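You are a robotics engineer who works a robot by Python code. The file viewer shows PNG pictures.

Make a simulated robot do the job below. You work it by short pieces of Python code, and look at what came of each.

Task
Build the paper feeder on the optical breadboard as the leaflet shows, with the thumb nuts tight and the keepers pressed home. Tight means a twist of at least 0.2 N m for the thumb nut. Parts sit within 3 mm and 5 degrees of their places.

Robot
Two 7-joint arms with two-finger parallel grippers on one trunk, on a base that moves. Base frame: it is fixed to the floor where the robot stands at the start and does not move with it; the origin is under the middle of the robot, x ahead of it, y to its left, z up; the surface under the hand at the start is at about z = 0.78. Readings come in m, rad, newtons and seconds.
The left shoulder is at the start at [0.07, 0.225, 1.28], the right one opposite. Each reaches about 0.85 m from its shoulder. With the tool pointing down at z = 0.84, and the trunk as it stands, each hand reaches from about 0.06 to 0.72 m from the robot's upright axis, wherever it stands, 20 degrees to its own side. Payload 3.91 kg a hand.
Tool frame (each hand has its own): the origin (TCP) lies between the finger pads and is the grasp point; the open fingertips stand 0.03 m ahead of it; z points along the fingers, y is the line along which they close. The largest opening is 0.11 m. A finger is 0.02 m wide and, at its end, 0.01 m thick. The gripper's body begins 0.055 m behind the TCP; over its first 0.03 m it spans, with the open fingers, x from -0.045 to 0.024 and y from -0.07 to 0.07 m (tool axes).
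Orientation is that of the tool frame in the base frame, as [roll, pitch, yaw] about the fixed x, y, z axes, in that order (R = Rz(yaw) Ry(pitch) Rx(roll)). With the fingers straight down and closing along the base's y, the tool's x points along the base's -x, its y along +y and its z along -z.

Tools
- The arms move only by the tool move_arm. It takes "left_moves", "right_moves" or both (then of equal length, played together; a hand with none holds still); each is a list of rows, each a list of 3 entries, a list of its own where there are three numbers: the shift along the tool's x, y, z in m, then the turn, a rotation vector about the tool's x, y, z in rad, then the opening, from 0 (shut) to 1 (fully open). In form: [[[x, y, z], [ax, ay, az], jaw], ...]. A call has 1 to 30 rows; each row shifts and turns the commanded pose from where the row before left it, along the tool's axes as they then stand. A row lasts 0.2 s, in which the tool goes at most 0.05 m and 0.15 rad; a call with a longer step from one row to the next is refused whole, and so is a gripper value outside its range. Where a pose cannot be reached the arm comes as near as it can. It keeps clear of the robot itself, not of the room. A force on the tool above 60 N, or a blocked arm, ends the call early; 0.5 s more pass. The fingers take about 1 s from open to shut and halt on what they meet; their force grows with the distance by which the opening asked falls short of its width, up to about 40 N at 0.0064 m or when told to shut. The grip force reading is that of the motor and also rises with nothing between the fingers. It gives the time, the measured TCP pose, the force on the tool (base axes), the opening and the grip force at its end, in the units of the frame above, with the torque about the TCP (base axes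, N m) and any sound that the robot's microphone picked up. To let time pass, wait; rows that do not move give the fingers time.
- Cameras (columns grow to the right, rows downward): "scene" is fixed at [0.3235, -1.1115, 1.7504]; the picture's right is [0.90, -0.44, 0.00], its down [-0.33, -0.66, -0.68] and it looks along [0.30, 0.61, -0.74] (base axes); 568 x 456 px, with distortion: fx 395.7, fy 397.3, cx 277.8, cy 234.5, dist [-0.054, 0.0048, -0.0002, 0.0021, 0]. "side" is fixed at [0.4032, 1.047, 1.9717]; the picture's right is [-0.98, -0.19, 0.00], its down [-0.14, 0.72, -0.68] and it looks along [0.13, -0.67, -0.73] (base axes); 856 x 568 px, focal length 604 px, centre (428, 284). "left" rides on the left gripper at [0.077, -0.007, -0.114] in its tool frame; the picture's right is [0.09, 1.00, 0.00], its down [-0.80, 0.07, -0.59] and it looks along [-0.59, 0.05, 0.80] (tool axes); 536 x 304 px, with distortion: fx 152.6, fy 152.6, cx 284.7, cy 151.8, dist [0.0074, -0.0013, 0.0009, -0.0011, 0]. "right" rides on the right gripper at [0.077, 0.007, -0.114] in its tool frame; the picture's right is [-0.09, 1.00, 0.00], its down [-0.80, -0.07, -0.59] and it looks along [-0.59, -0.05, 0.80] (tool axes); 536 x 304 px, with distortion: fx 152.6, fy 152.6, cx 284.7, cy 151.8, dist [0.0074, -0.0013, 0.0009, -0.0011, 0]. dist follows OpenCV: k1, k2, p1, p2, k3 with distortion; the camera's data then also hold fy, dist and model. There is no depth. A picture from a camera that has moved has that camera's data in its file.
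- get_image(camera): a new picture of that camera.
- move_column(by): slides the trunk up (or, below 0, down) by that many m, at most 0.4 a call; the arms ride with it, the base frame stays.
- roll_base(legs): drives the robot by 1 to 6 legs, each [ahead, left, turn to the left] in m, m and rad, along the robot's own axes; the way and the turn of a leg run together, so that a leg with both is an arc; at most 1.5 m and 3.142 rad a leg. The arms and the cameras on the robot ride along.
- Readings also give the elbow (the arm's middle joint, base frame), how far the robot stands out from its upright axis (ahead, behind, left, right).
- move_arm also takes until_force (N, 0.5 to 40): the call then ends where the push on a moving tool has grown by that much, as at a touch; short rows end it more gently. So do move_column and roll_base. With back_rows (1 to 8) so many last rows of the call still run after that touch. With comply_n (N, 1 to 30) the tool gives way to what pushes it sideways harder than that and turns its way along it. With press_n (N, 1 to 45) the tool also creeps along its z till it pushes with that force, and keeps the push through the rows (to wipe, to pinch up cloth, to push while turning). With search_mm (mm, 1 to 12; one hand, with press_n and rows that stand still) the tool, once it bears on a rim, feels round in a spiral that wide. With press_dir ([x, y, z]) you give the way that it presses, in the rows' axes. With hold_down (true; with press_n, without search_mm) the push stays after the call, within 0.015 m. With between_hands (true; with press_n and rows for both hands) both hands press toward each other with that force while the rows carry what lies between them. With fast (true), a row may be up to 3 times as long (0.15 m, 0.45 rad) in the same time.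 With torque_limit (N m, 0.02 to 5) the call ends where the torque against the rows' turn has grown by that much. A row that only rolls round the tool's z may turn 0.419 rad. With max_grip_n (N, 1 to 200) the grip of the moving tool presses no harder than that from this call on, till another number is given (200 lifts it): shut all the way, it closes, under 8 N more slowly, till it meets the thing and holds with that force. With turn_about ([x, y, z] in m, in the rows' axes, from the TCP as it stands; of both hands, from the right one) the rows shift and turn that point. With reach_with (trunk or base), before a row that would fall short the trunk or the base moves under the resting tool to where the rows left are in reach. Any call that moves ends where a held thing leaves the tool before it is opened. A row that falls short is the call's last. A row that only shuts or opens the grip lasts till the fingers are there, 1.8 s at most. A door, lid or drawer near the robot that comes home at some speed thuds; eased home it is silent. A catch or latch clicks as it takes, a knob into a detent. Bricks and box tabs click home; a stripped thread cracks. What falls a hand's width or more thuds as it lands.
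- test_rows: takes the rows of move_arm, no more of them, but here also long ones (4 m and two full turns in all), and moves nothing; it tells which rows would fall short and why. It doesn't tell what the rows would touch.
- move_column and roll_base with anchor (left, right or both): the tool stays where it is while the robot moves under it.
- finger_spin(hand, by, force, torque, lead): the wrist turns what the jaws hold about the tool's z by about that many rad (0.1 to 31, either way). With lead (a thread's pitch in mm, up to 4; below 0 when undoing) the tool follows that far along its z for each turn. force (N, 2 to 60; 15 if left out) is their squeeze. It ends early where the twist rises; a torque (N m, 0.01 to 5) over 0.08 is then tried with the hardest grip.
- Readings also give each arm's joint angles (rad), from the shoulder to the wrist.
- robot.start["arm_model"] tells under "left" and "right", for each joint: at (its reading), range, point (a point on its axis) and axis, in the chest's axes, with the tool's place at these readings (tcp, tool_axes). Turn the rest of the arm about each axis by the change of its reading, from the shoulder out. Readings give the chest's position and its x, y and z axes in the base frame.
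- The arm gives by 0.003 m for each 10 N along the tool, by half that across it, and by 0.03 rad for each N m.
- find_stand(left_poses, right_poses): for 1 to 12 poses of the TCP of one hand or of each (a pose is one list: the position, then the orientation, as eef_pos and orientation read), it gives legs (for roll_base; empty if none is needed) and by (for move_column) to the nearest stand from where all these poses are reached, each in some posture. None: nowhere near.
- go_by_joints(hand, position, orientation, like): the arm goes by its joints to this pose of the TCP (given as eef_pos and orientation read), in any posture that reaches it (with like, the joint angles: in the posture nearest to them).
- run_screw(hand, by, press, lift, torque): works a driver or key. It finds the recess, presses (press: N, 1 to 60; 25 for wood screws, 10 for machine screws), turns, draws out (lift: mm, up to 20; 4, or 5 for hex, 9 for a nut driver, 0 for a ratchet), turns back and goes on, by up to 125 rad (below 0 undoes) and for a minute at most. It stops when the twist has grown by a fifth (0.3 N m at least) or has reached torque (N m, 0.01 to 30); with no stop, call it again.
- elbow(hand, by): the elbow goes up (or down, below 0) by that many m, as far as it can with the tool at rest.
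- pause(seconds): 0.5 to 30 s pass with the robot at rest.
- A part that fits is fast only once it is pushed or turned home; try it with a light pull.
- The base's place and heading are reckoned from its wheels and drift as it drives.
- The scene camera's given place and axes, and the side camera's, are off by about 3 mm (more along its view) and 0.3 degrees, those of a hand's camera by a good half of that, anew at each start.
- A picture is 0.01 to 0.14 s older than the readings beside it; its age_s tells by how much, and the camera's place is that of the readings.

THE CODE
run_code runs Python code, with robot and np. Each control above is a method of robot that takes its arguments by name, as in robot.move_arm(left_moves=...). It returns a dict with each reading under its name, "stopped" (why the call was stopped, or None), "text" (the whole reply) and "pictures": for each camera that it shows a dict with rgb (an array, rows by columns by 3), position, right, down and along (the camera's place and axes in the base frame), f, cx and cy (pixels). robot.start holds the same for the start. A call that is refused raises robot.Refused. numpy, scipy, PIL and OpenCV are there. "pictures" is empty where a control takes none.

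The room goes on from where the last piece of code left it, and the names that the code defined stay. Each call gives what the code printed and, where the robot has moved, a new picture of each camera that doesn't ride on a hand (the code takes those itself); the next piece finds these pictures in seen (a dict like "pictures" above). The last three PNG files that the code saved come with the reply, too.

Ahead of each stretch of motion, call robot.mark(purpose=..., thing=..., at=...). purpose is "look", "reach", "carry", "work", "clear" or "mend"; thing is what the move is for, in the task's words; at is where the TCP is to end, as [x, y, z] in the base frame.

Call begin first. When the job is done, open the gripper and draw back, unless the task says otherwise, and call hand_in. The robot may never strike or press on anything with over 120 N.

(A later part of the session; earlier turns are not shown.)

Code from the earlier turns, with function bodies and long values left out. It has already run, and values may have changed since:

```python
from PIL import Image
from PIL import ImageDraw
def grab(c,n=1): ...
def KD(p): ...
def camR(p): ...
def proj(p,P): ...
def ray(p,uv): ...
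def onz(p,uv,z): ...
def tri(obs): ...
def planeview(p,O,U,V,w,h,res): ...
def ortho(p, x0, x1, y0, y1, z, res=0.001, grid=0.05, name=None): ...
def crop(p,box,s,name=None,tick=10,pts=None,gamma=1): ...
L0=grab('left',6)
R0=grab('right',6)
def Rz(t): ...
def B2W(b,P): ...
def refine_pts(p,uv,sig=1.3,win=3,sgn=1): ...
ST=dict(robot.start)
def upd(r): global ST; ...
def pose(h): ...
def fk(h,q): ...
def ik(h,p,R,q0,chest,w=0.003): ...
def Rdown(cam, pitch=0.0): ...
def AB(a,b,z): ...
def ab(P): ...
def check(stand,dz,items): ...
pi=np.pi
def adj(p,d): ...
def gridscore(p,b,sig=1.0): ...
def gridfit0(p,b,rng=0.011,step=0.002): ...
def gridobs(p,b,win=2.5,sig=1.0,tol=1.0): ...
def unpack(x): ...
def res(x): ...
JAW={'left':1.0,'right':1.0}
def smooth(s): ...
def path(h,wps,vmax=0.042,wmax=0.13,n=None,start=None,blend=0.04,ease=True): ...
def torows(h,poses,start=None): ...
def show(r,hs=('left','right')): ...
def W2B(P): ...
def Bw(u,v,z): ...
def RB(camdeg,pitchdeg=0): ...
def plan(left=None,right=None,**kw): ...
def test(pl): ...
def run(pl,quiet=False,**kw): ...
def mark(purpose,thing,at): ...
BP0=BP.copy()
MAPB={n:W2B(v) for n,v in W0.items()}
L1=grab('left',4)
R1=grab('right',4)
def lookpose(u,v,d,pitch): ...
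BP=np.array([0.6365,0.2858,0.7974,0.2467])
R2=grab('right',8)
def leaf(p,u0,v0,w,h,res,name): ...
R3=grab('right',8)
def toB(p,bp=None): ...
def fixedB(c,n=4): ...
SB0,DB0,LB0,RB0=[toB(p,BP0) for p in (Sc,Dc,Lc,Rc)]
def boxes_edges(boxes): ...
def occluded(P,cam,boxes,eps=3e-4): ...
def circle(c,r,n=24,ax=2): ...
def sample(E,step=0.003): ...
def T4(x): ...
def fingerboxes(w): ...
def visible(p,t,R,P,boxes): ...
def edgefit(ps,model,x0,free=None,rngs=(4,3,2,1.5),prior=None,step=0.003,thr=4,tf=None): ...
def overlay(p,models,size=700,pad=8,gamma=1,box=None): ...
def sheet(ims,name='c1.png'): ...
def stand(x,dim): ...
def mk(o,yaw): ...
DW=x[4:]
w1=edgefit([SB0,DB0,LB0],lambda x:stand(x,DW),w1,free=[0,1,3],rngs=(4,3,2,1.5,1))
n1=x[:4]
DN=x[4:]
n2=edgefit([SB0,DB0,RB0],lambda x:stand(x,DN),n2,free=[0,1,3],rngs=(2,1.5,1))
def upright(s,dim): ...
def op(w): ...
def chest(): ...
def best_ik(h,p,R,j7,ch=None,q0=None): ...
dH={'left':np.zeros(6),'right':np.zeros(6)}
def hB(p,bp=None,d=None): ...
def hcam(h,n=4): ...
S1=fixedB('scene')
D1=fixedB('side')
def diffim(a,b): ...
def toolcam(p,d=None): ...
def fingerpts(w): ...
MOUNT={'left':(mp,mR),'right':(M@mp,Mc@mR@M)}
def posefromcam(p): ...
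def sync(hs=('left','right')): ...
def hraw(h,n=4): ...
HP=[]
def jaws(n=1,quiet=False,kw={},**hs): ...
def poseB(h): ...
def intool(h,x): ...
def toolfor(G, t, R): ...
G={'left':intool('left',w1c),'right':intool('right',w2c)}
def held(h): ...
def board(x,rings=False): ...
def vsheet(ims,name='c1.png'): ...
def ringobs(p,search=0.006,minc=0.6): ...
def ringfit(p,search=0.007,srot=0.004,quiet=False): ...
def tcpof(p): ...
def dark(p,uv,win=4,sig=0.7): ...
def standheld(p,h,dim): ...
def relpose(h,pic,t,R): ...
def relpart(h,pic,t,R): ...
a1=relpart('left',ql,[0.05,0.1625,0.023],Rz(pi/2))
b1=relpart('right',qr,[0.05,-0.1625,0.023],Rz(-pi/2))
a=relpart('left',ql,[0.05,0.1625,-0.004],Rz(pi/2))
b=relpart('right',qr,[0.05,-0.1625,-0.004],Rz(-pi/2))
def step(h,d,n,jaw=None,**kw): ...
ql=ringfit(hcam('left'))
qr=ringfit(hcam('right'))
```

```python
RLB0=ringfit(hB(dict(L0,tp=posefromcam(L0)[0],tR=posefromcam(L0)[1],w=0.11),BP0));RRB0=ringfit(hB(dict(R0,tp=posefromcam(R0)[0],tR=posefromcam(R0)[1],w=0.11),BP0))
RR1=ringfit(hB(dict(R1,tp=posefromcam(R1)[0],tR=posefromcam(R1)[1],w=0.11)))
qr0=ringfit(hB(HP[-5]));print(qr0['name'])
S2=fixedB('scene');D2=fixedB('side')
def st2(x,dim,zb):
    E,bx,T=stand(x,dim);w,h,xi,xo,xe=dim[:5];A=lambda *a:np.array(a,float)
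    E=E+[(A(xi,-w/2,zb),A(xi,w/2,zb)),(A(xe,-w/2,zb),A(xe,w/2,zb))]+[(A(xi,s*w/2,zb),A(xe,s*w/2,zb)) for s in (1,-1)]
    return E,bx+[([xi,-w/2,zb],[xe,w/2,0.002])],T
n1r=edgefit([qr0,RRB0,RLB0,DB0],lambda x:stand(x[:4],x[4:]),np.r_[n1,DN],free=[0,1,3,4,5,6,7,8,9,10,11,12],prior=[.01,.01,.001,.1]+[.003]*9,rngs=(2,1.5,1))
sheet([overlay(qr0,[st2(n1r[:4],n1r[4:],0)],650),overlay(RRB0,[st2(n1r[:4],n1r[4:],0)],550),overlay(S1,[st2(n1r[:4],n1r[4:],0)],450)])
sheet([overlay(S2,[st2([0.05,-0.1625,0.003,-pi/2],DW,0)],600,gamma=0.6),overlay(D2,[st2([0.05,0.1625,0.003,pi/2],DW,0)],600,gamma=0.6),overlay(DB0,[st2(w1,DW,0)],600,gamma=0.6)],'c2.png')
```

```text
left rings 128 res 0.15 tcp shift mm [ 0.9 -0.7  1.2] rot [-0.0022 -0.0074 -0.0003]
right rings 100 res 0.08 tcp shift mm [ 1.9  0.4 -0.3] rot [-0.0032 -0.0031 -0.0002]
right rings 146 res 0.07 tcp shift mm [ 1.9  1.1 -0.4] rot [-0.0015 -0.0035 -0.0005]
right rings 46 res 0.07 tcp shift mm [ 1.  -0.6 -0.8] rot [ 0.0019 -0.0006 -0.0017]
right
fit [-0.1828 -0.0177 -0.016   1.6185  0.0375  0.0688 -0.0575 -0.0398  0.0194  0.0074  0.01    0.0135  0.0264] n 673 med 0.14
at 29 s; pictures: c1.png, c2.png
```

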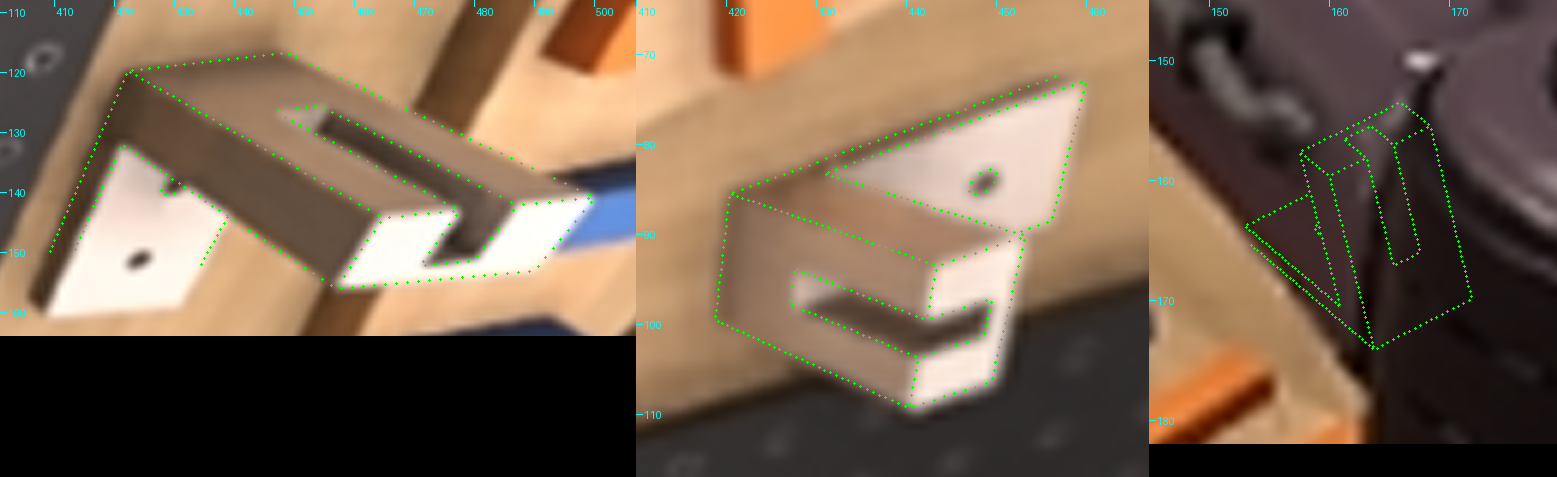

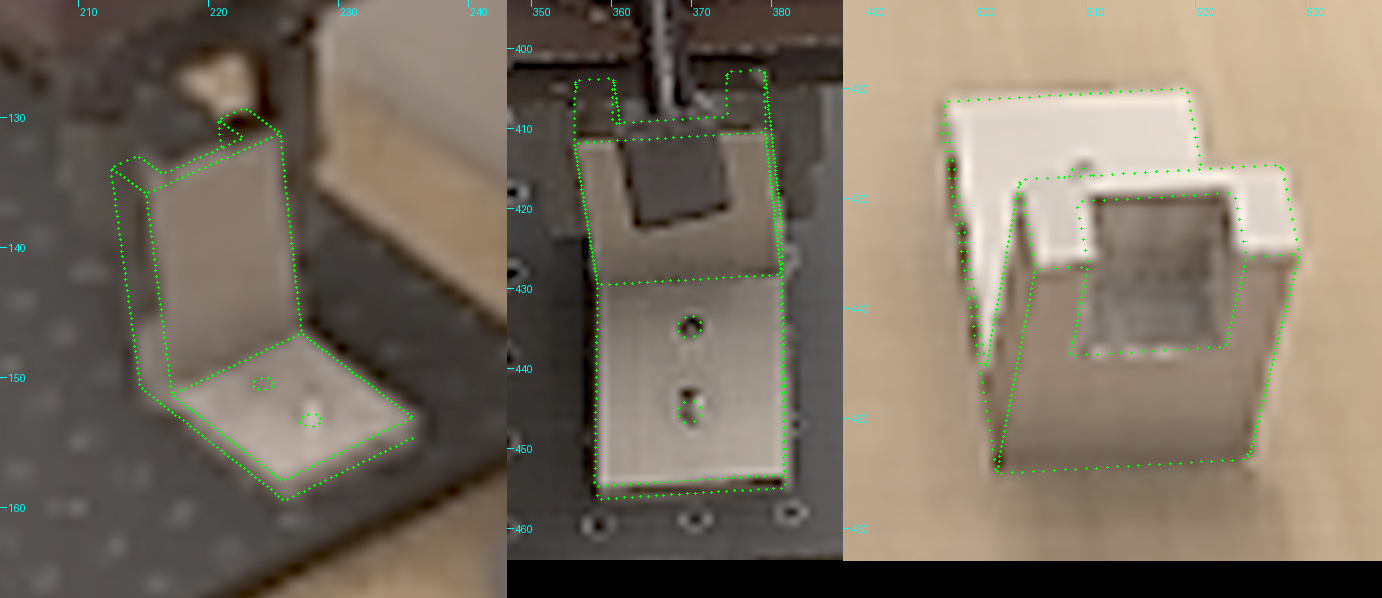

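```python
ZT=-0.019;DW[[1,5,8]]+=0.003;DN=n1r[4:].copy();DN[[1,5,8]]+=0.003;n1=n1r[:4].copy();n1[2]=ZT;n2[2]=ZT
BP=np.array([0.6365,0.2858,0.7974,0.2467])
n2b=edgefit([hB(HP[1])],lambda x:stand(x,DN),n2,free=[0,1,3],rngs=(5,4,3,2,1.5));print(n2)
hl=upright(n1,DN)+[0,0,0.05];hr=upright(n2b,DN)+[0,0,0.05]
l0=poseB('left')[0];r0=poseB('right')[0]
mark('clear','wide roll stands',Bw(*(r0+[0,0,0.07])))
jaws(left=op(0.066),right=op(0.066),quiet=True)
lw=[(Bw(*(l0+[0,0,0.075])),None),(Bw(-0.12,-0.02,0.135),RB(92)),(Bw(*hl),RB(np.degrees(n1[3])))]
rw=[(Bw(*(r0+[0,0,0.075])),None),(Bw(-0.09,-0.36,0.15),RB(-110)),(Bw(*(hr+[0,0.05,0.025])),RB(-170)),(Bw(*hr),RB(np.degrees(n2b[3])))]
pl=plan(left=lw,right=rw,vmax=0.046,blend=0.025);r=test(pl)
if 'every row' in r['text']:
    mark('reach','narrow roller stands',Bw(*hr));run(pl)
    pl_=hcam('left');pr_=hcam('right')
    n1b=edgefit([pl_],lambda x:stand(x,DN),n1,free=[0,1,3],rngs=(5,4,3,2,1.5));n2b=edgefit([pr_],lambda x:stand(x,DN),n2b,free=[0,1,3],rngs=(5,4,3,2,1.5))
    sheet([overlay(pl_,[stand(n1b,DN)],500,pad=20),overlay(pr_,[stand(n2b,DN)],500,pad=20)])
```

```text
fit [-0.2769 -0.8813 -0.019   3.2017] n 178 med 0.24
[-0.2804 -0.882  -0.019   3.1894]
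21 rows
every row is in reach
left p [0.4765 0.1776 0.8971] B [-0.1816 -0.0659  0.0997] cam 92.7 zax [-0.0046  0.0028 -1.    ] F [-0.6, -0.5, 0.4] M [-0.02, 0.02, 0.0] w 0.0665 g 0.0 q [ 1.53  0.67 -2.04  2.32 -1.22 -0.35  1.63]
right p [ 0.6311 -0.6223  0.8939] B [-0.227  -0.8793  0.0965] cam -176.5 zax [ 0.0024  0.0056 -1.    ] F [0.5, 0.9, 0.8] M [0.0, 0.02, 0.02] w 0.0663 g 0.1 q [ 1.54  1.85 -1.96  1.32 -1.16  0.11  1.01]
t 35.1 stopped: None | left joints allow a turn about the tool's z of: [4.712, -1.396] right joints allow a turn about the tool's z of: [2.094, -4.189]
fit [-0.1847 -0.0167 -0.019   1.6271] n 162 med 0.2
fit [-0.279  -0.881  -0.019   3.2027] n 179 med 0.15
at 35 s; pictures: scene, side, c1.png
```

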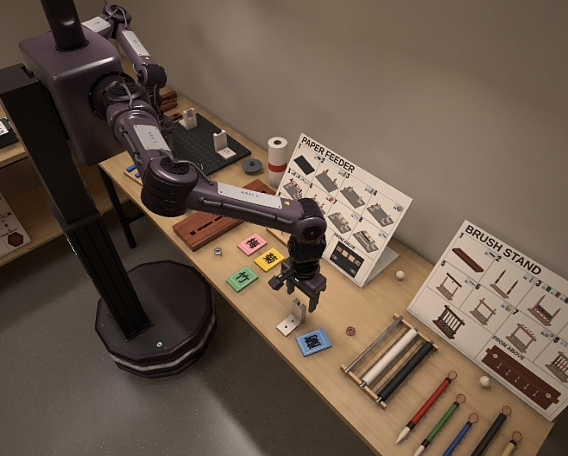

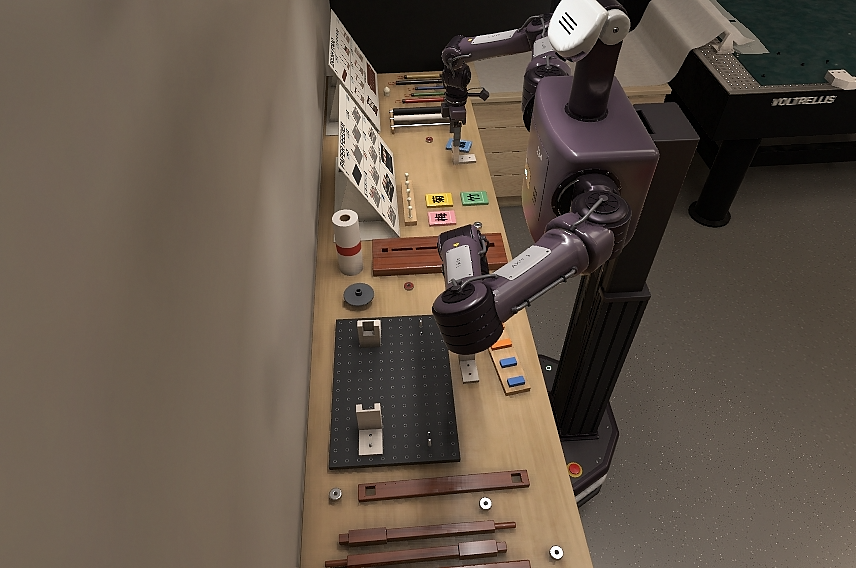

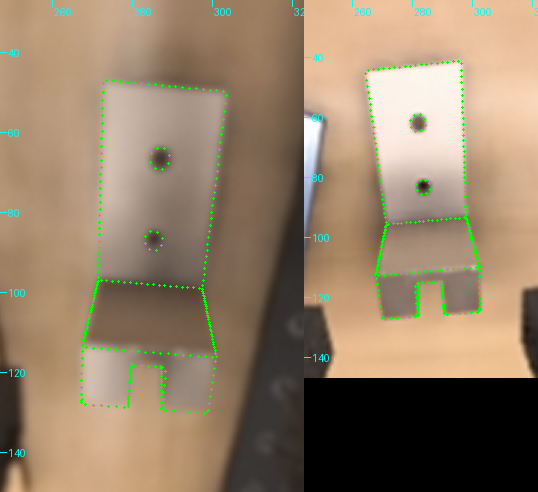

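```python
gl=upright(n1b,DN)-[0,0,0.012];gr=upright(n2b,DN)-[0,0,0.012]
mark('reach','narrow roller stands',Bw(*gr))
run(plan(left=[(Bw(*gl),RB(np.degrees(n1b[3])),op(0.058))],right=[(Bw(*gr),RB(np.degrees(n2b[3])),op(0.058))],vmax=0.025),quiet=True)
jaws(left=0,right=0)
pl_=hcam('left');pr_=hcam('right')
n1c=edgefit([pl_],lambda x:stand(x,DN),n1b,free=[0,1,3],rngs=(4,3,2,1.5));n2c=edgefit([pr_],lambda x:stand(x,DN),n2b,free=[0,1,3],rngs=(4,3,2,1.5))
G={'left':intool('left',n1c),'right':intool('right',n2c)};print(G)
OFF={'left':np.array([0.0035,-0.0025,0.0015]),'right':np.array([0.0012,-0.0007,-0.0006])}   # true minus read, near the board
pL,RL=toolfor(G['left'],np.array([-0.075,0.1625,0.029])-OFF['left'],Rz(pi/2));pR,RR=toolfor(G['right'],np.array([-0.075,-0.1625,0.029])-OFF['right'],Rz(-pi/2))
l0=poseB('left')[0];r0=poseB('right')[0]
lw=[(Bw(*(l0+[0,0,0.065])),None),(pL+[0,0,0.018],RL),(pL,RL)]
rw=[(Bw(*(r0+[0,0,0.075])),None),(Bw(-0.15,-0.45,0.125),RB(-120)),(pR+[0,0,0.022],RR),(pR,RR)]
pl=plan(left=lw,right=rw,vmax=0.046,blend=0.025);r=test(pl)
if 'every row' in r['text'] and min(ST['left_grip_width'],ST['right_grip_width'])>0.033:
    mark('carry','narrow roller stands',pR);run(pl)
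    ql=ringfit(hcam('left'));qr=ringfit(hcam('right'))
    ol=standheld(ql,'left',DN);or_=standheld(qr,'right',DN);print(tcpof(ql),tcpof(qr))
```

```text
left p [0.4757 0.1769 0.8393] B [-0.1825 -0.0663  0.0419] cam 93.1 zax [-0.0036  0.0062 -1.    ] F [-0.3, -0.3, 1.2] M [-0.01, 0.01, 0.01] w 0.0373 g 39.6 q [ 1.39  0.65 -2.11  2.18 -1.1  -0.48  1.51]
right p [ 0.6248 -0.6207  0.8388] B [-0.2327 -0.8762  0.0414] cam -176.9 zax [-0.0033 -0.0027 -1.    ] F [-1.0, 0.1, 0.0] M [0.02, 0.03, 0.02] w 0.0372 g 39.6 q [ 1.5   1.76 -2.17  1.28 -0.93  0.18  1.1 ]
t 37.7 stopped: None | left joints allow a turn about the tool's z of: [4.712, -1.571] right joints allow a turn about the tool's z of: [2.269, -4.189]
fit [-0.1839 -0.0158 -0.019   1.6249] n 136 med 0.24
fit [-0.2805 -0.8803 -0.019   3.2083] n 132 med 0.13
{'left': (array([ 0.0482, -0.0002,  0.0615]), array([[ 1.    , -0.0012,  0.0066],
       [-0.0012, -1.    ,  0.0003],
       [ 0.0066, -0.0003, -1.    ]])), 'right': (array([ 0.0466, -0.0005,  0.0604]), array([[ 0.9999, -0.0095,  0.0038],
       [-0.0095, -0.9999, -0.0047],
       [ 0.0039,  0.0047, -1.    ]]))}
21 rows
every row is in reach
left p [0.53   0.3778 0.8851] B [-0.0808  0.1152  0.0877] cam 90.4 zax [ 0.0008 -0.0008 -1.    ] F [-0.1, -0.2, 0.1] M [0.0, -0.01, -0.04] w 0.0373 g 40.2 q [ 1.61  1.22 -2.08  2.02 -1.13 -0.19  0.75]
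right p [0.5915 0.1555 0.894 ] B [-0.0755 -0.1154  0.0966] cam -90.7 zax [ 0.0086  0.0051 -0.9999] F [0.5, -0.2, -1.1] M [0.0, 0.03, -0.04] w 0.0372 g 39.8 q [ 1.55 -0.06 -1.95  1.56 -1.19 -0.03  1.65]
t 43.1 stopped: None | left joints allow a turn about the tool's z of: [3.84, -2.269] right joints allow a turn about the tool's z of: [1.396, -2.793]
left rings 27 res 0.07 tcp shift mm [ 2.4 -2.8  0.5] rot [-0.0015 -0.0014 -0.0043]
right rings 27 res 0.06 tcp shift mm [1.1 1.5 1.6] rot [ 0.0007 -0.001  -0.0019]
fit [-0.0767  0.1638  0.0287  1.5727 -0.0025  0.0068] n 128 med 0.25
 holes [-0.0764  0.1632  0.0376 -0.0765  0.1377  0.0376] dist 0.02550234181604288 yaw 1.5656123427321382
 in tool [ 0.0482 -0.0002  0.0616] origin [-0.0764  0.163   0.0271]
fit [-0.0722 -0.1628  0.0363 -1.5785  0.005   0.007 ] n 129 med 0.14
 holes [-0.0719 -0.1624  0.0458 -0.0719 -0.137   0.0458] dist 0.025462995184299505 yaw -1.5738969827401954
 in tool [ 0.0466 -0.0007  0.0605] origin [-0.0719 -0.1622  0.0353]
(array([-0.0765,  0.1148,  0.0887]), array([[ 0.0014,  1.    ,  0.0028],
       [ 1.    , -0.0014, -0.0002],
       [-0.0002,  0.0028, -1.    ]])) (array([-0.0726, -0.1157,  0.0959]), array([[-0.0134, -0.9999,  0.0097],
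       [-0.9999,  0.0134,  0.0031],
       [-0.0033, -0.0097, -0.9999]]))
at 43 s; pictures: scene, side
```

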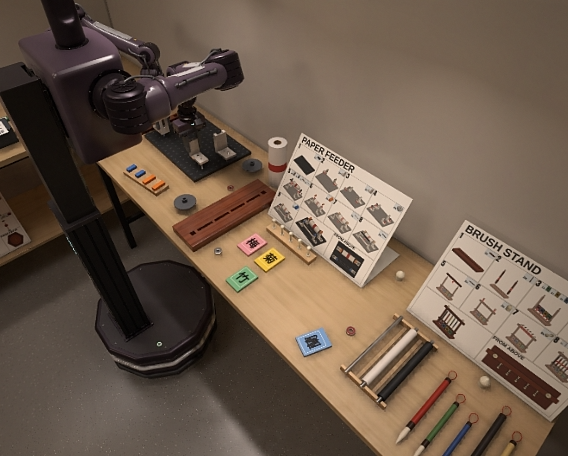

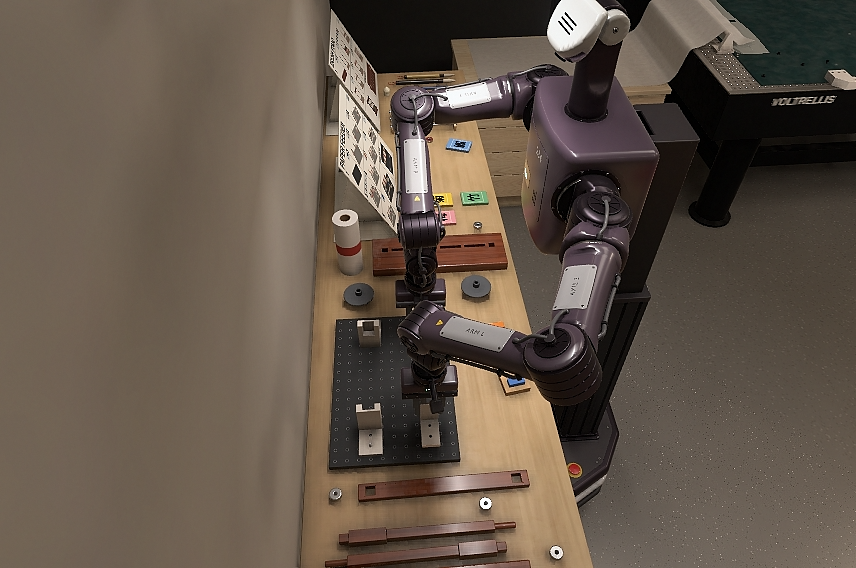

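```python
a1=relpart('left',ql,[-0.075,0.1625,0.0245],Rz(pi/2));b1=relpart('right',qr,[-0.075,-0.1625,0.0245],Rz(-pi/2))
mark('carry','narrow roller stands',b1[0]-[0,0,0.0245])
run(plan(left=[a1],right=[b1],n=3),quiet=True)
ql=ringfit(hcam('left'));qr=ringfit(hcam('right'))
ol=standheld(ql,'left',DN);or_=standheld(qr,'right',DN)
a1=relpart('left',ql,[-0.075,0.1625,0.0225],Rz(pi/2));b1=relpart('right',qr,[-0.075,-0.1625,0.0225],Rz(-pi/2))
a=relpart('left',ql,[-0.075,0.1625,-0.005],Rz(pi/2));b=relpart('right',qr,[-0.075,-0.1625,-0.005],Rz(-pi/2))
run(plan(left=[a1,a],right=[b1,b],vmax=0.003,blend=0.0005),until_force=8)
ql=ringfit(hcam('left'));qr=ringfit(hcam('right'));print(tcpof(ql)[0]-[0,0,G['left'][0][2]],tcpof(qr)[0]-[0,0,G['right'][0][2]])
sheet([overlay(ql,[stand([-0.075,0.1625,0,pi/2],DN)],500,pad=15,gamma=0.7),overlay(qr,[stand([-0.075,-0.1625,0,-pi/2],DN)],500,pad=15,gamma=0.7)])
```

```text
left rings 26 res 0.09 tcp shift mm [ 3.6 -2.2  1.2] rot [ 0.0003  0.0002 -0.0043]
right rings 25 res 0.08 tcp shift mm [ 0.2  0.3 -0.7] rot [ 0.0003 -0.0004 -0.0033]
fit [-0.0753  0.1629  0.026   1.5689  0.0009 -0.0043] n 123 med 0.23
 holes [-0.075   0.1616  0.0348 -0.0752  0.1367  0.0348] dist 0.024952285476159984 yaw 1.563964785690711
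 in tool [ 0.048  -0.0002  0.0615] origin [-0.0751  0.1617  0.0244]
fit [-0.0757 -0.1631  0.0237 -1.5698 -0.0007 -0.0007] n 128 med 0.13
 holes [-0.0751 -0.1618  0.0329 -0.0755 -0.1372  0.0329] dist 0.024565378664988556 yaw -1.5539771619324398
 in tool [ 0.046  -0.0008  0.0605] origin [-0.0752 -0.1619  0.0225]
left p [0.5327 0.378  0.8571] B [-0.0781  0.1148  0.0597] cam 90.2 zax [-0.0018  0.0047 -1.    ] F [-0.9, -0.9, 0.0] M [-0.03, 0.04, 0.01] w 0.0373 g 39.3 q [ 1.56  1.16 -2.13  1.96 -1.04 -0.22  0.74]
right p [0.5895 0.1558 0.8568] B [-0.0773 -0.1146  0.0594] cam -90.2 zax [ 0.0023 -0.0066 -1.    ] F [-1.1, 0.3, 0.0] M [0.0, 0.09, 0.03] w 0.0372 g 39.5 q [ 1.47 -0.09 -2.    1.48 -1.14 -0.06  1.6 ]
t 46.9 stopped: stopped in row 11 (left hand): the force on the tool changed by as much as was asked; the commanded pose now lies on the row's line, as far along as the tool got | left joints allow a turn about the tool's z of: [3.84, -2.269] right joints allow a turn about the tool's z of: [1.571, -2.443] stopped in row 11 (left hand): the force on the tool changed by as much as was asked; the commanded pose now lies on the row's line, as far along as the tool got
left rings 24 res 0.09 tcp shift mm [ 4.  -2.6  1. ] rot [-0.0012 -0.0002 -0.004 ]
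right rings 23 res 0.06 tcp shift mm [ 0.8  0.1 -0.5] rot [ 0.0008 -0.0015 -0.0027]
[-0.0745  0.1142 -0.0005] [-0.0749 -0.1156 -0.0011]
at 47 s; pictures: scene, side, c1.png
```

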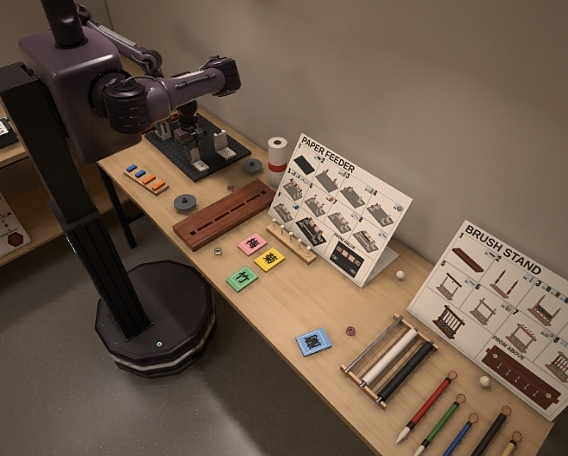

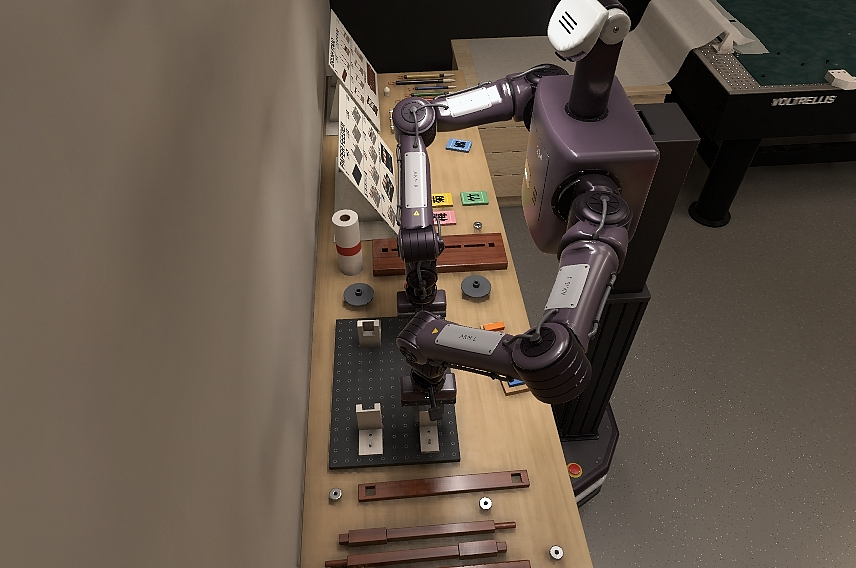

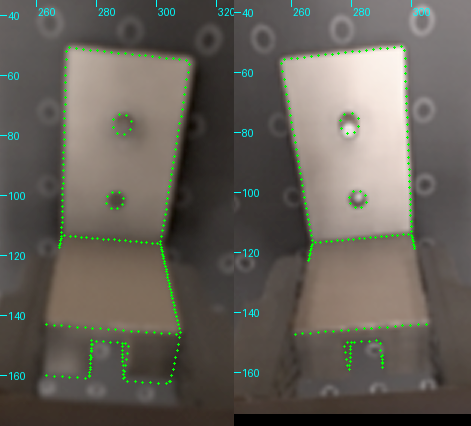

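```python
q=toolcam(HP[1]);w=HP[1]['w']
im=Image.fromarray((255*(planeview(q,[0.01,0.0,-0.07],[0,1,0],[0,0,1],0.09,0.11,0.00015)/255.)**0.6).astype(np.uint8));d=ImageDraw.Draw(im)
for y in np.arange(0,0.04,0.01): d.line([(w/2+y)/0.00015,0,(w/2+y)/0.00015,800],fill=(0,255,0))
for z in np.arange(-0.06,0.04,0.01): d.line([0,(z+0.07)/0.00015,30,(z+0.07)/0.00015],fill=(0,255,255));d.text((32,(z+0.07)/0.00015-5),f'{z:.2f}',fill=(0,255,255))
sheet([im,crop(D1,(488,385,560,435),10,gamma=0.6)])
nut3=onz(DB0,(556.3,551.7),-0.006);print(nut3);MAPB['nut3']=nut3
ims=[]
for p in HP[-14:]+HP[:4]:
    q=hB(p)
    for n in ('nut1','nut2','nut3','nut4'):
        uv=proj(q,MAPB[n]);dist=np.linalg.norm(q['position']-MAPB[n])
        if np.isfinite(uv[0]) and 15<uv[0]<520 and 12<uv[1]<158 and dist<0.33 and len(ims)<6: ims.append(crop(q,(uv[0]-16,uv[1]-16,uv[0]+16,uv[1]+16),8,tick=0));print(p['id'],n,dist)
ims+=[crop(RLB0,(20,46,56,80),8,tick=0)]
sheet(ims,'c2.png')
```

```text
[-0.3012  0.3977 -0.006 ]
0 nut2 0.31895969616340714
at 47 s; pictures: c1.png, c2.png
```

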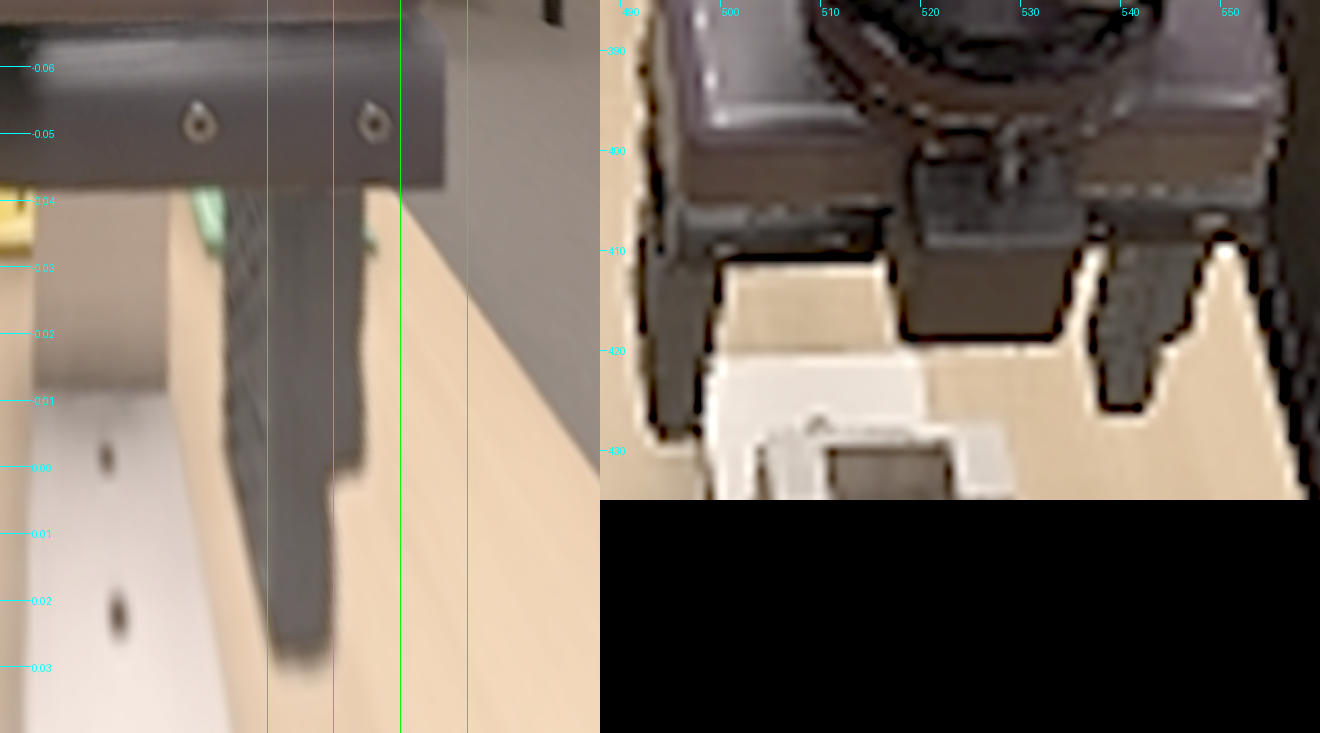

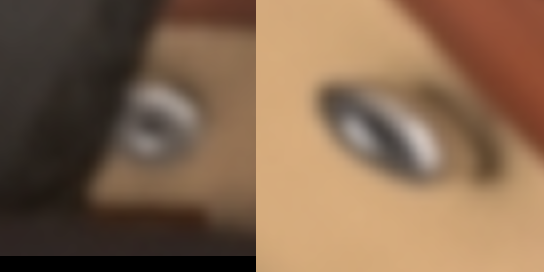

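```python
def fingers(x,w):
    e=x[3];w=w+x[4];E=[];bx=[];A=lambda *a:np.array(a,float)
    for s in (1,-1):
        i=s*(w/2+e);o=s*(w/2+0.01-e);o2=s*(w/2+0.015-e);zt=0.03-e
        E+=[(A(-0.01+e,i,-0.02),A(-0.01+e,i,zt-0.002)),(A(-0.008,i,zt),A(0.008,i,zt)),(A(0.01-e,i+s*0.002,zt),A(0.01-e,o-s*0.003,zt)),(A(0.01-e,o,0.006),A(0.01-e,o,zt-0.005)),(A(0.01-e,o2,-0.025),A(0.01-e,o2,-0.004))]
    return E,[],(np.array(x[:3]),np.eye(3))
dH0={h:np.zeros(6) for h in dH};res_={}
for h,ps in (('left',[(L0,0.11),(L1,0.11)]+[(p,p['w']) for p in HP if p['name']=='left' and p['w']>0.06]),('right',[(R0,0.11),(R1,0.11),(R2,0.11),(R3,0.11)]+[(p,p['w']) for p in HP if p['name']=='right' and p['w']>0.06])):
    xs=[]
    for p,w in ps:
        q=dict(p);q['tp'],q['tR']=posefromcam(p);q=toolcam(q,np.zeros(6));q.pop('tool',None)
        xs.append(edgefit([q],lambda x:fingers(x,w),np.zeros(5),free=[0,1,2,3],rngs=(3,2,1.5),step=0.001,prior=[.003,.003,.003,.001,.001]))
    res_[h]=np.median(xs,0);print(h,res_[h],'-> cam shift',-MOUNT[h][1]@res_[h][:3])
wl=onz(DB0,[(316,300),(303,560)],ZT);print('wall',wl)
```

```text
fit [-0.0008 -0.0007  0.0006  0.0007  0.    ] n 152 med 0.15
fit [-0.0006 -0.0008  0.0003  0.0006  0.    ] n 214 med 0.12
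fit [-0.0007 -0.0006  0.0005  0.0006  0.    ] n 198 med 0.12
fit [-0.0002 -0.0007 -0.0002  0.0007  0.    ] n 211 med 0.12
fit [-0.0005 -0.0007 -0.0001  0.0008  0.    ] n 150 med 0.19
left [-0.0006 -0.0007  0.0003  0.0007  0.    ] -> cam shift [ 0.0008 -0.0002 -0.0006]
fit [ 0.0017  0.0001 -0.0007  0.0005  0.    ] n 202 med 0.13
fit [ 0.0017  0.0002 -0.0007  0.0005  0.    ] n 216 med 0.13
fit [ 0.0015 -0.      0.0001  0.0005  0.    ] n 207 med 0.13
fit [ 0.0016  0.0001 -0.0006  0.0005  0.    ] n 214 med 0.13
fit [ 0.0016  0.0001 -0.0007  0.0005  0.    ] n 213 med 0.13
fit [ 0.0019  0.0002 -0.001   0.0006  0.    ] n 211 med 0.13
fit [ 0.002   0.0002 -0.001   0.0006  0.    ] n 214 med 0.13
right [ 0.0017  0.0001 -0.0007  0.0005  0.    ] -> cam shift [-0.      0.0009  0.0015]
wall [[ 0.1938 -0.284  -0.019 ]
 [ 0.1786  0.3768 -0.019 ]]
at 47 s; pictures: none, as the robot has not moved
```

```python
dH={'left':np.array([0.0008,-0.0002,-0.0006,0,0,0]),'right':np.array([0,0.0009,0.0015,0,0,0])}
l0=poseB('left')[0];r0=poseB('right')[0]
mark('clear','narrow roller stands',Bw(*(r0+[0,0,0.06])))
jaws(left=op(0.05),right=op(0.05),quiet=True)
hl=np.r_[MAPB['nut1'][:2],0.045]-OFF['left'];hr=np.r_[MAPB['nut4'][:2],0.045]
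lw=[(Bw(*(l0+[0,0,0.062])),None),(Bw(0.02,0.225,0.12),RB(135)),(Bw(*(hl+[0,0,0.02])),RB(160)),(Bw(*hl),RB(160),op(0.045))]
rw=[(Bw(*(r0+[0,0,0.062])),None),(Bw(*(hr+[0.02,0.04,0.04])),RB(-90)),(Bw(*hr),RB(-90),op(0.045))]
pl=plan(left=lw,right=rw,vmax=0.044,blend=0.025);r=test(pl)
def nut(x):  # x,y,ztop,radius
    return circle(np.zeros(3),x[3],24),[],(np.array(x[:3]),np.eye(3))
if 'every row' in r['text']:
    mark('reach','thumb nuts',Bw(*hr));run(pl)
    pl_=hcam('left');pr_=hcam('right')
    sheet([overlay(pl_,[nut([*MAPB['nut1'][:2],-0.006,0.012])],700,pad=25),overlay(pr_,[nut([*MAPB['nut4'][:2],-0.006,0.012])],700,pad=25)])
```

```text
14 rows
every row is in reach
left p [0.6892 0.564  0.8397] B [0.119  0.2569 0.0423] cam 159.6 zax [-0.0021 -0.0004 -1.    ] F [-0.7, -0.3, 0.0] M [0.0, -0.02, 0.02] w 0.0455 g 0.1 q [ 1.36  0.66 -2.03  0.66 -1.05  0.34  1.34]
right p [ 0.5121 -0.3047  0.84  ] B [-0.2648 -0.5422  0.0426] cam -90.0 zax [ 0.003  -0.0054 -1.    ] F [0.0, 0.5, -0.3] M [-0.04, -0.01, 0.02] w 0.0452 g 0.1 q [ 1.38  1.75 -2.33  2.3  -0.75 -0.55  0.3 ]
t 53.2 stopped: None | left joints allow a turn about the tool's z of: [4.712, -2.094] right joints allow a turn about the tool's z of: [2.618, -3.316]
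at 53 s; pictures: scene, side, c1.png
```

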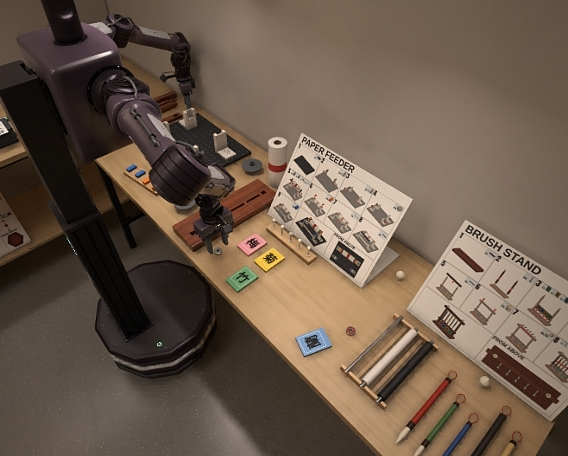

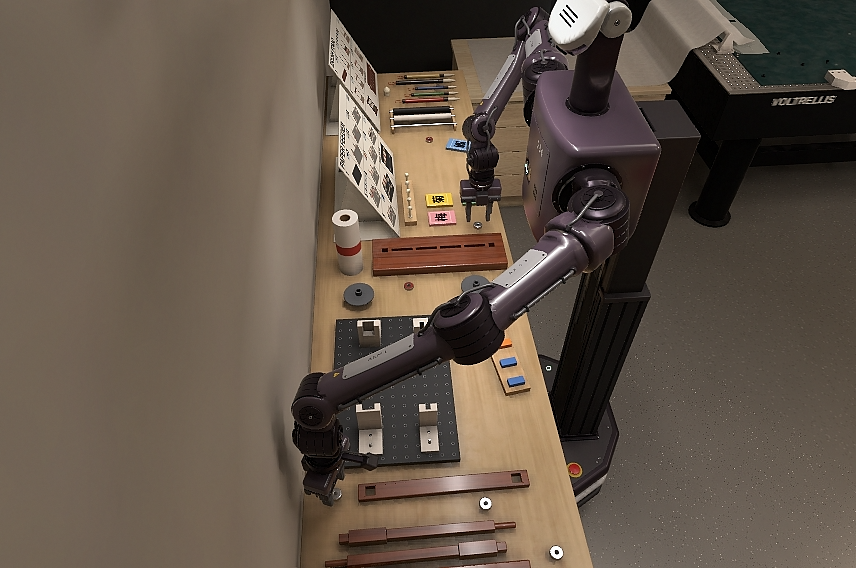

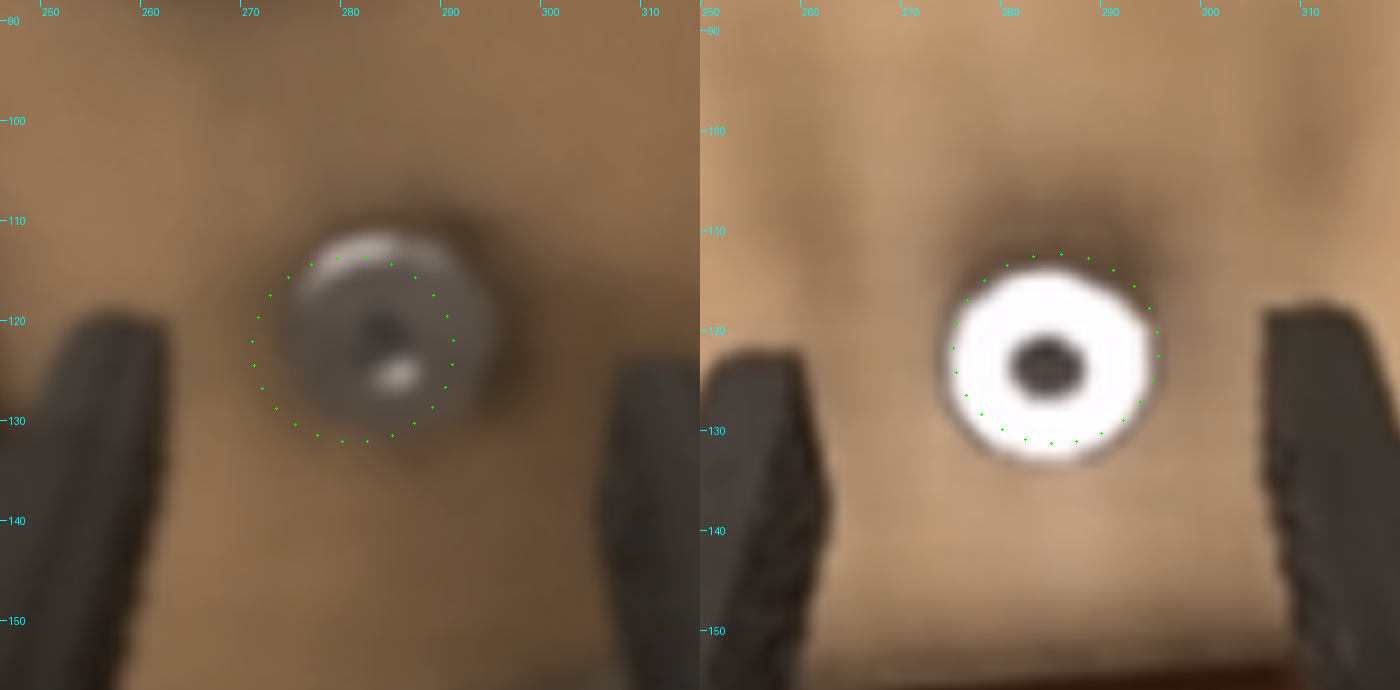

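```python
ql=ringfit(pl_);qr=pr_
ZN=-0.005
nl=onz(ql,(284.6,122.5),ZN);nr=onz(qr,(284.8,123.7),ZN);print(nl,nr,np.linalg.norm(onz(qr,(274,123.5),ZN)-onz(qr,(295.7,122),ZN)))
def Qd(cam): return Rdown(np.radians(cam))
a=relpose('left',ql,np.r_[nl[:2],0.0145],Qd(160));b=relpose('right',qr,np.r_[nr[:2],0.0145],Qd(-90))
mark('reach','thumb nuts',b[0])
run(plan(left=[(*a,op(0.04))],right=[(*b,op(0.04))],n=3))
ql=ringfit(hcam('left'));qr=hcam('right');print(tcpof(ql)[0],tcpof(qr)[0])
def tpt(p,P): t,Q=tcpof(p);return t+np.asarray(P)@Q.T
sheet([overlay(q,[nut([*tpt(q,[0,0,0.0195]),0.0125])],700,pad=18) for q in (ql,qr)])
```

```text
left rings 27 res 0.1 tcp shift mm [ 3.2 -3.9 -0.3] rot [-0.001   0.0024 -0.0039]
[ 0.1228  0.2554 -0.005 ] [-0.2649 -0.5389 -0.005 ] 0.025093775382263022
left p [0.6891 0.5648 0.8103] B [0.1191 0.2577 0.0129] cam 160.6 zax [ 0.0032  0.0023 -1.    ] F [-0.8, 0.2, 0.2] M [0.04, 0.0, -0.03] w 0.0406 g 0.0 q [ 1.3   0.61 -2.04  0.56 -1.01  0.37  1.34]
right p [ 0.5094 -0.2992  0.8137] B [-0.2661 -0.5362  0.0163] cam -89.9 zax [-0.004   0.0052 -1.    ] F [0.2, 0.0, 0.0] M [0.02, -0.02, 0.03] w 0.0398 g 0.1 q [ 1.28  1.65 -2.31  2.25 -0.65 -0.54  0.32]
t 54.2 stopped: None | left joints allow a turn about the tool's z of: [4.712, -2.269] right joints allow a turn about the tool's z of: [2.618, -3.316]
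left rings 17 res 0.09 tcp shift mm [ 4.  -3.3  0.2] rot [-0.0002 -0.0008 -0.006 ]
[0.1225 0.2559 0.0138] [-0.2642 -0.5379  0.0172]
at 54 s; pictures: scene, side, c1.png
```

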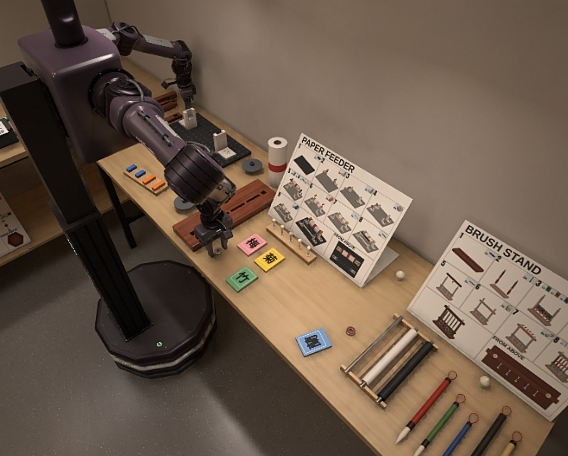

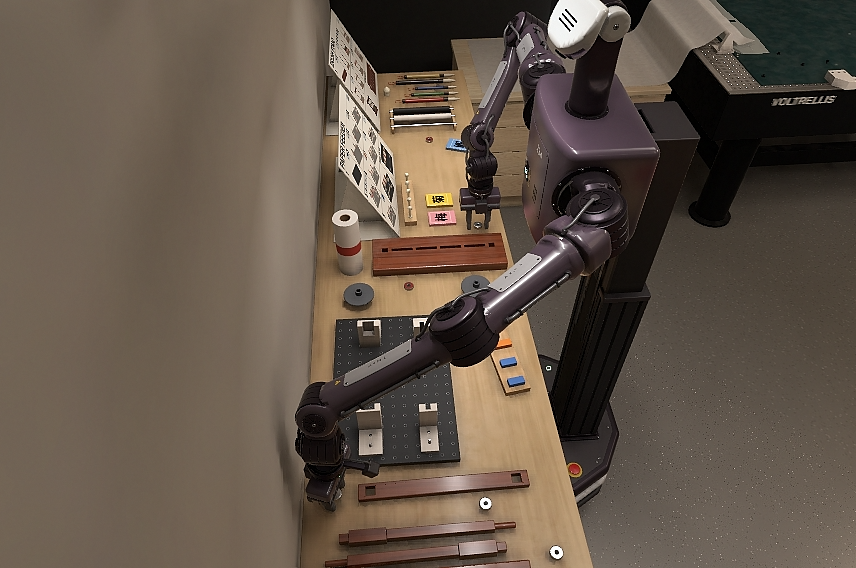

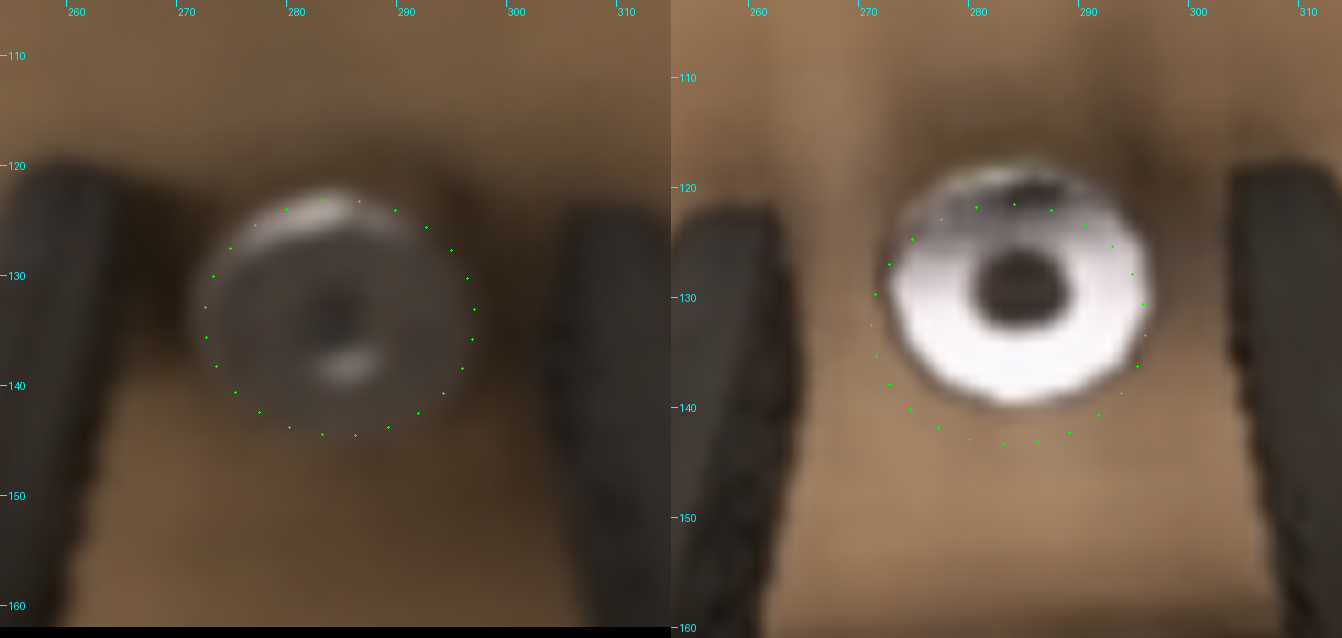

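```python
nr=onz(qr,(284.8,129.6),ZN);print(nr,tcpof(qr))
b=relpose('right',qr,np.r_[nr[:2],0.0145],Qd(-90))
run(plan(left=[(None,None,op(0.033))],right=[(*b,op(0.033))],n=2),quiet=True)
qr=hcam('right');c=dark(qr,proj(qr,tpt(qr,[0,0,0.0195])),6)[0];print(c,tcpof(qr)[0],onz(qr,c,ZN))
if np.linalg.norm((onz(qr,c,ZN)-tcpof(qr)[0])[:2])<0.0015:
    jaws(left=0,right=0)
ql=hcam('left');qr=hcam('right')
sheet([overlay(q,[nut([*tpt(q,[0,0,0.0195]),0.0125])],600,pad=12) for q in (ql,qr)])
```

```text
[-0.2655 -0.5401 -0.005 ] (array([-0.2642, -0.5379,  0.0172]), array([[ 0.0029, -1.    , -0.0013],
       [-1.    , -0.0029,  0.0045],
       [-0.0045,  0.0013, -1.    ]]))
[283.236  132.0465] [-0.2644 -0.5389  0.0139] [-0.264  -0.5405 -0.005 ]
at 56 s; pictures: scene, side, c1.png
```

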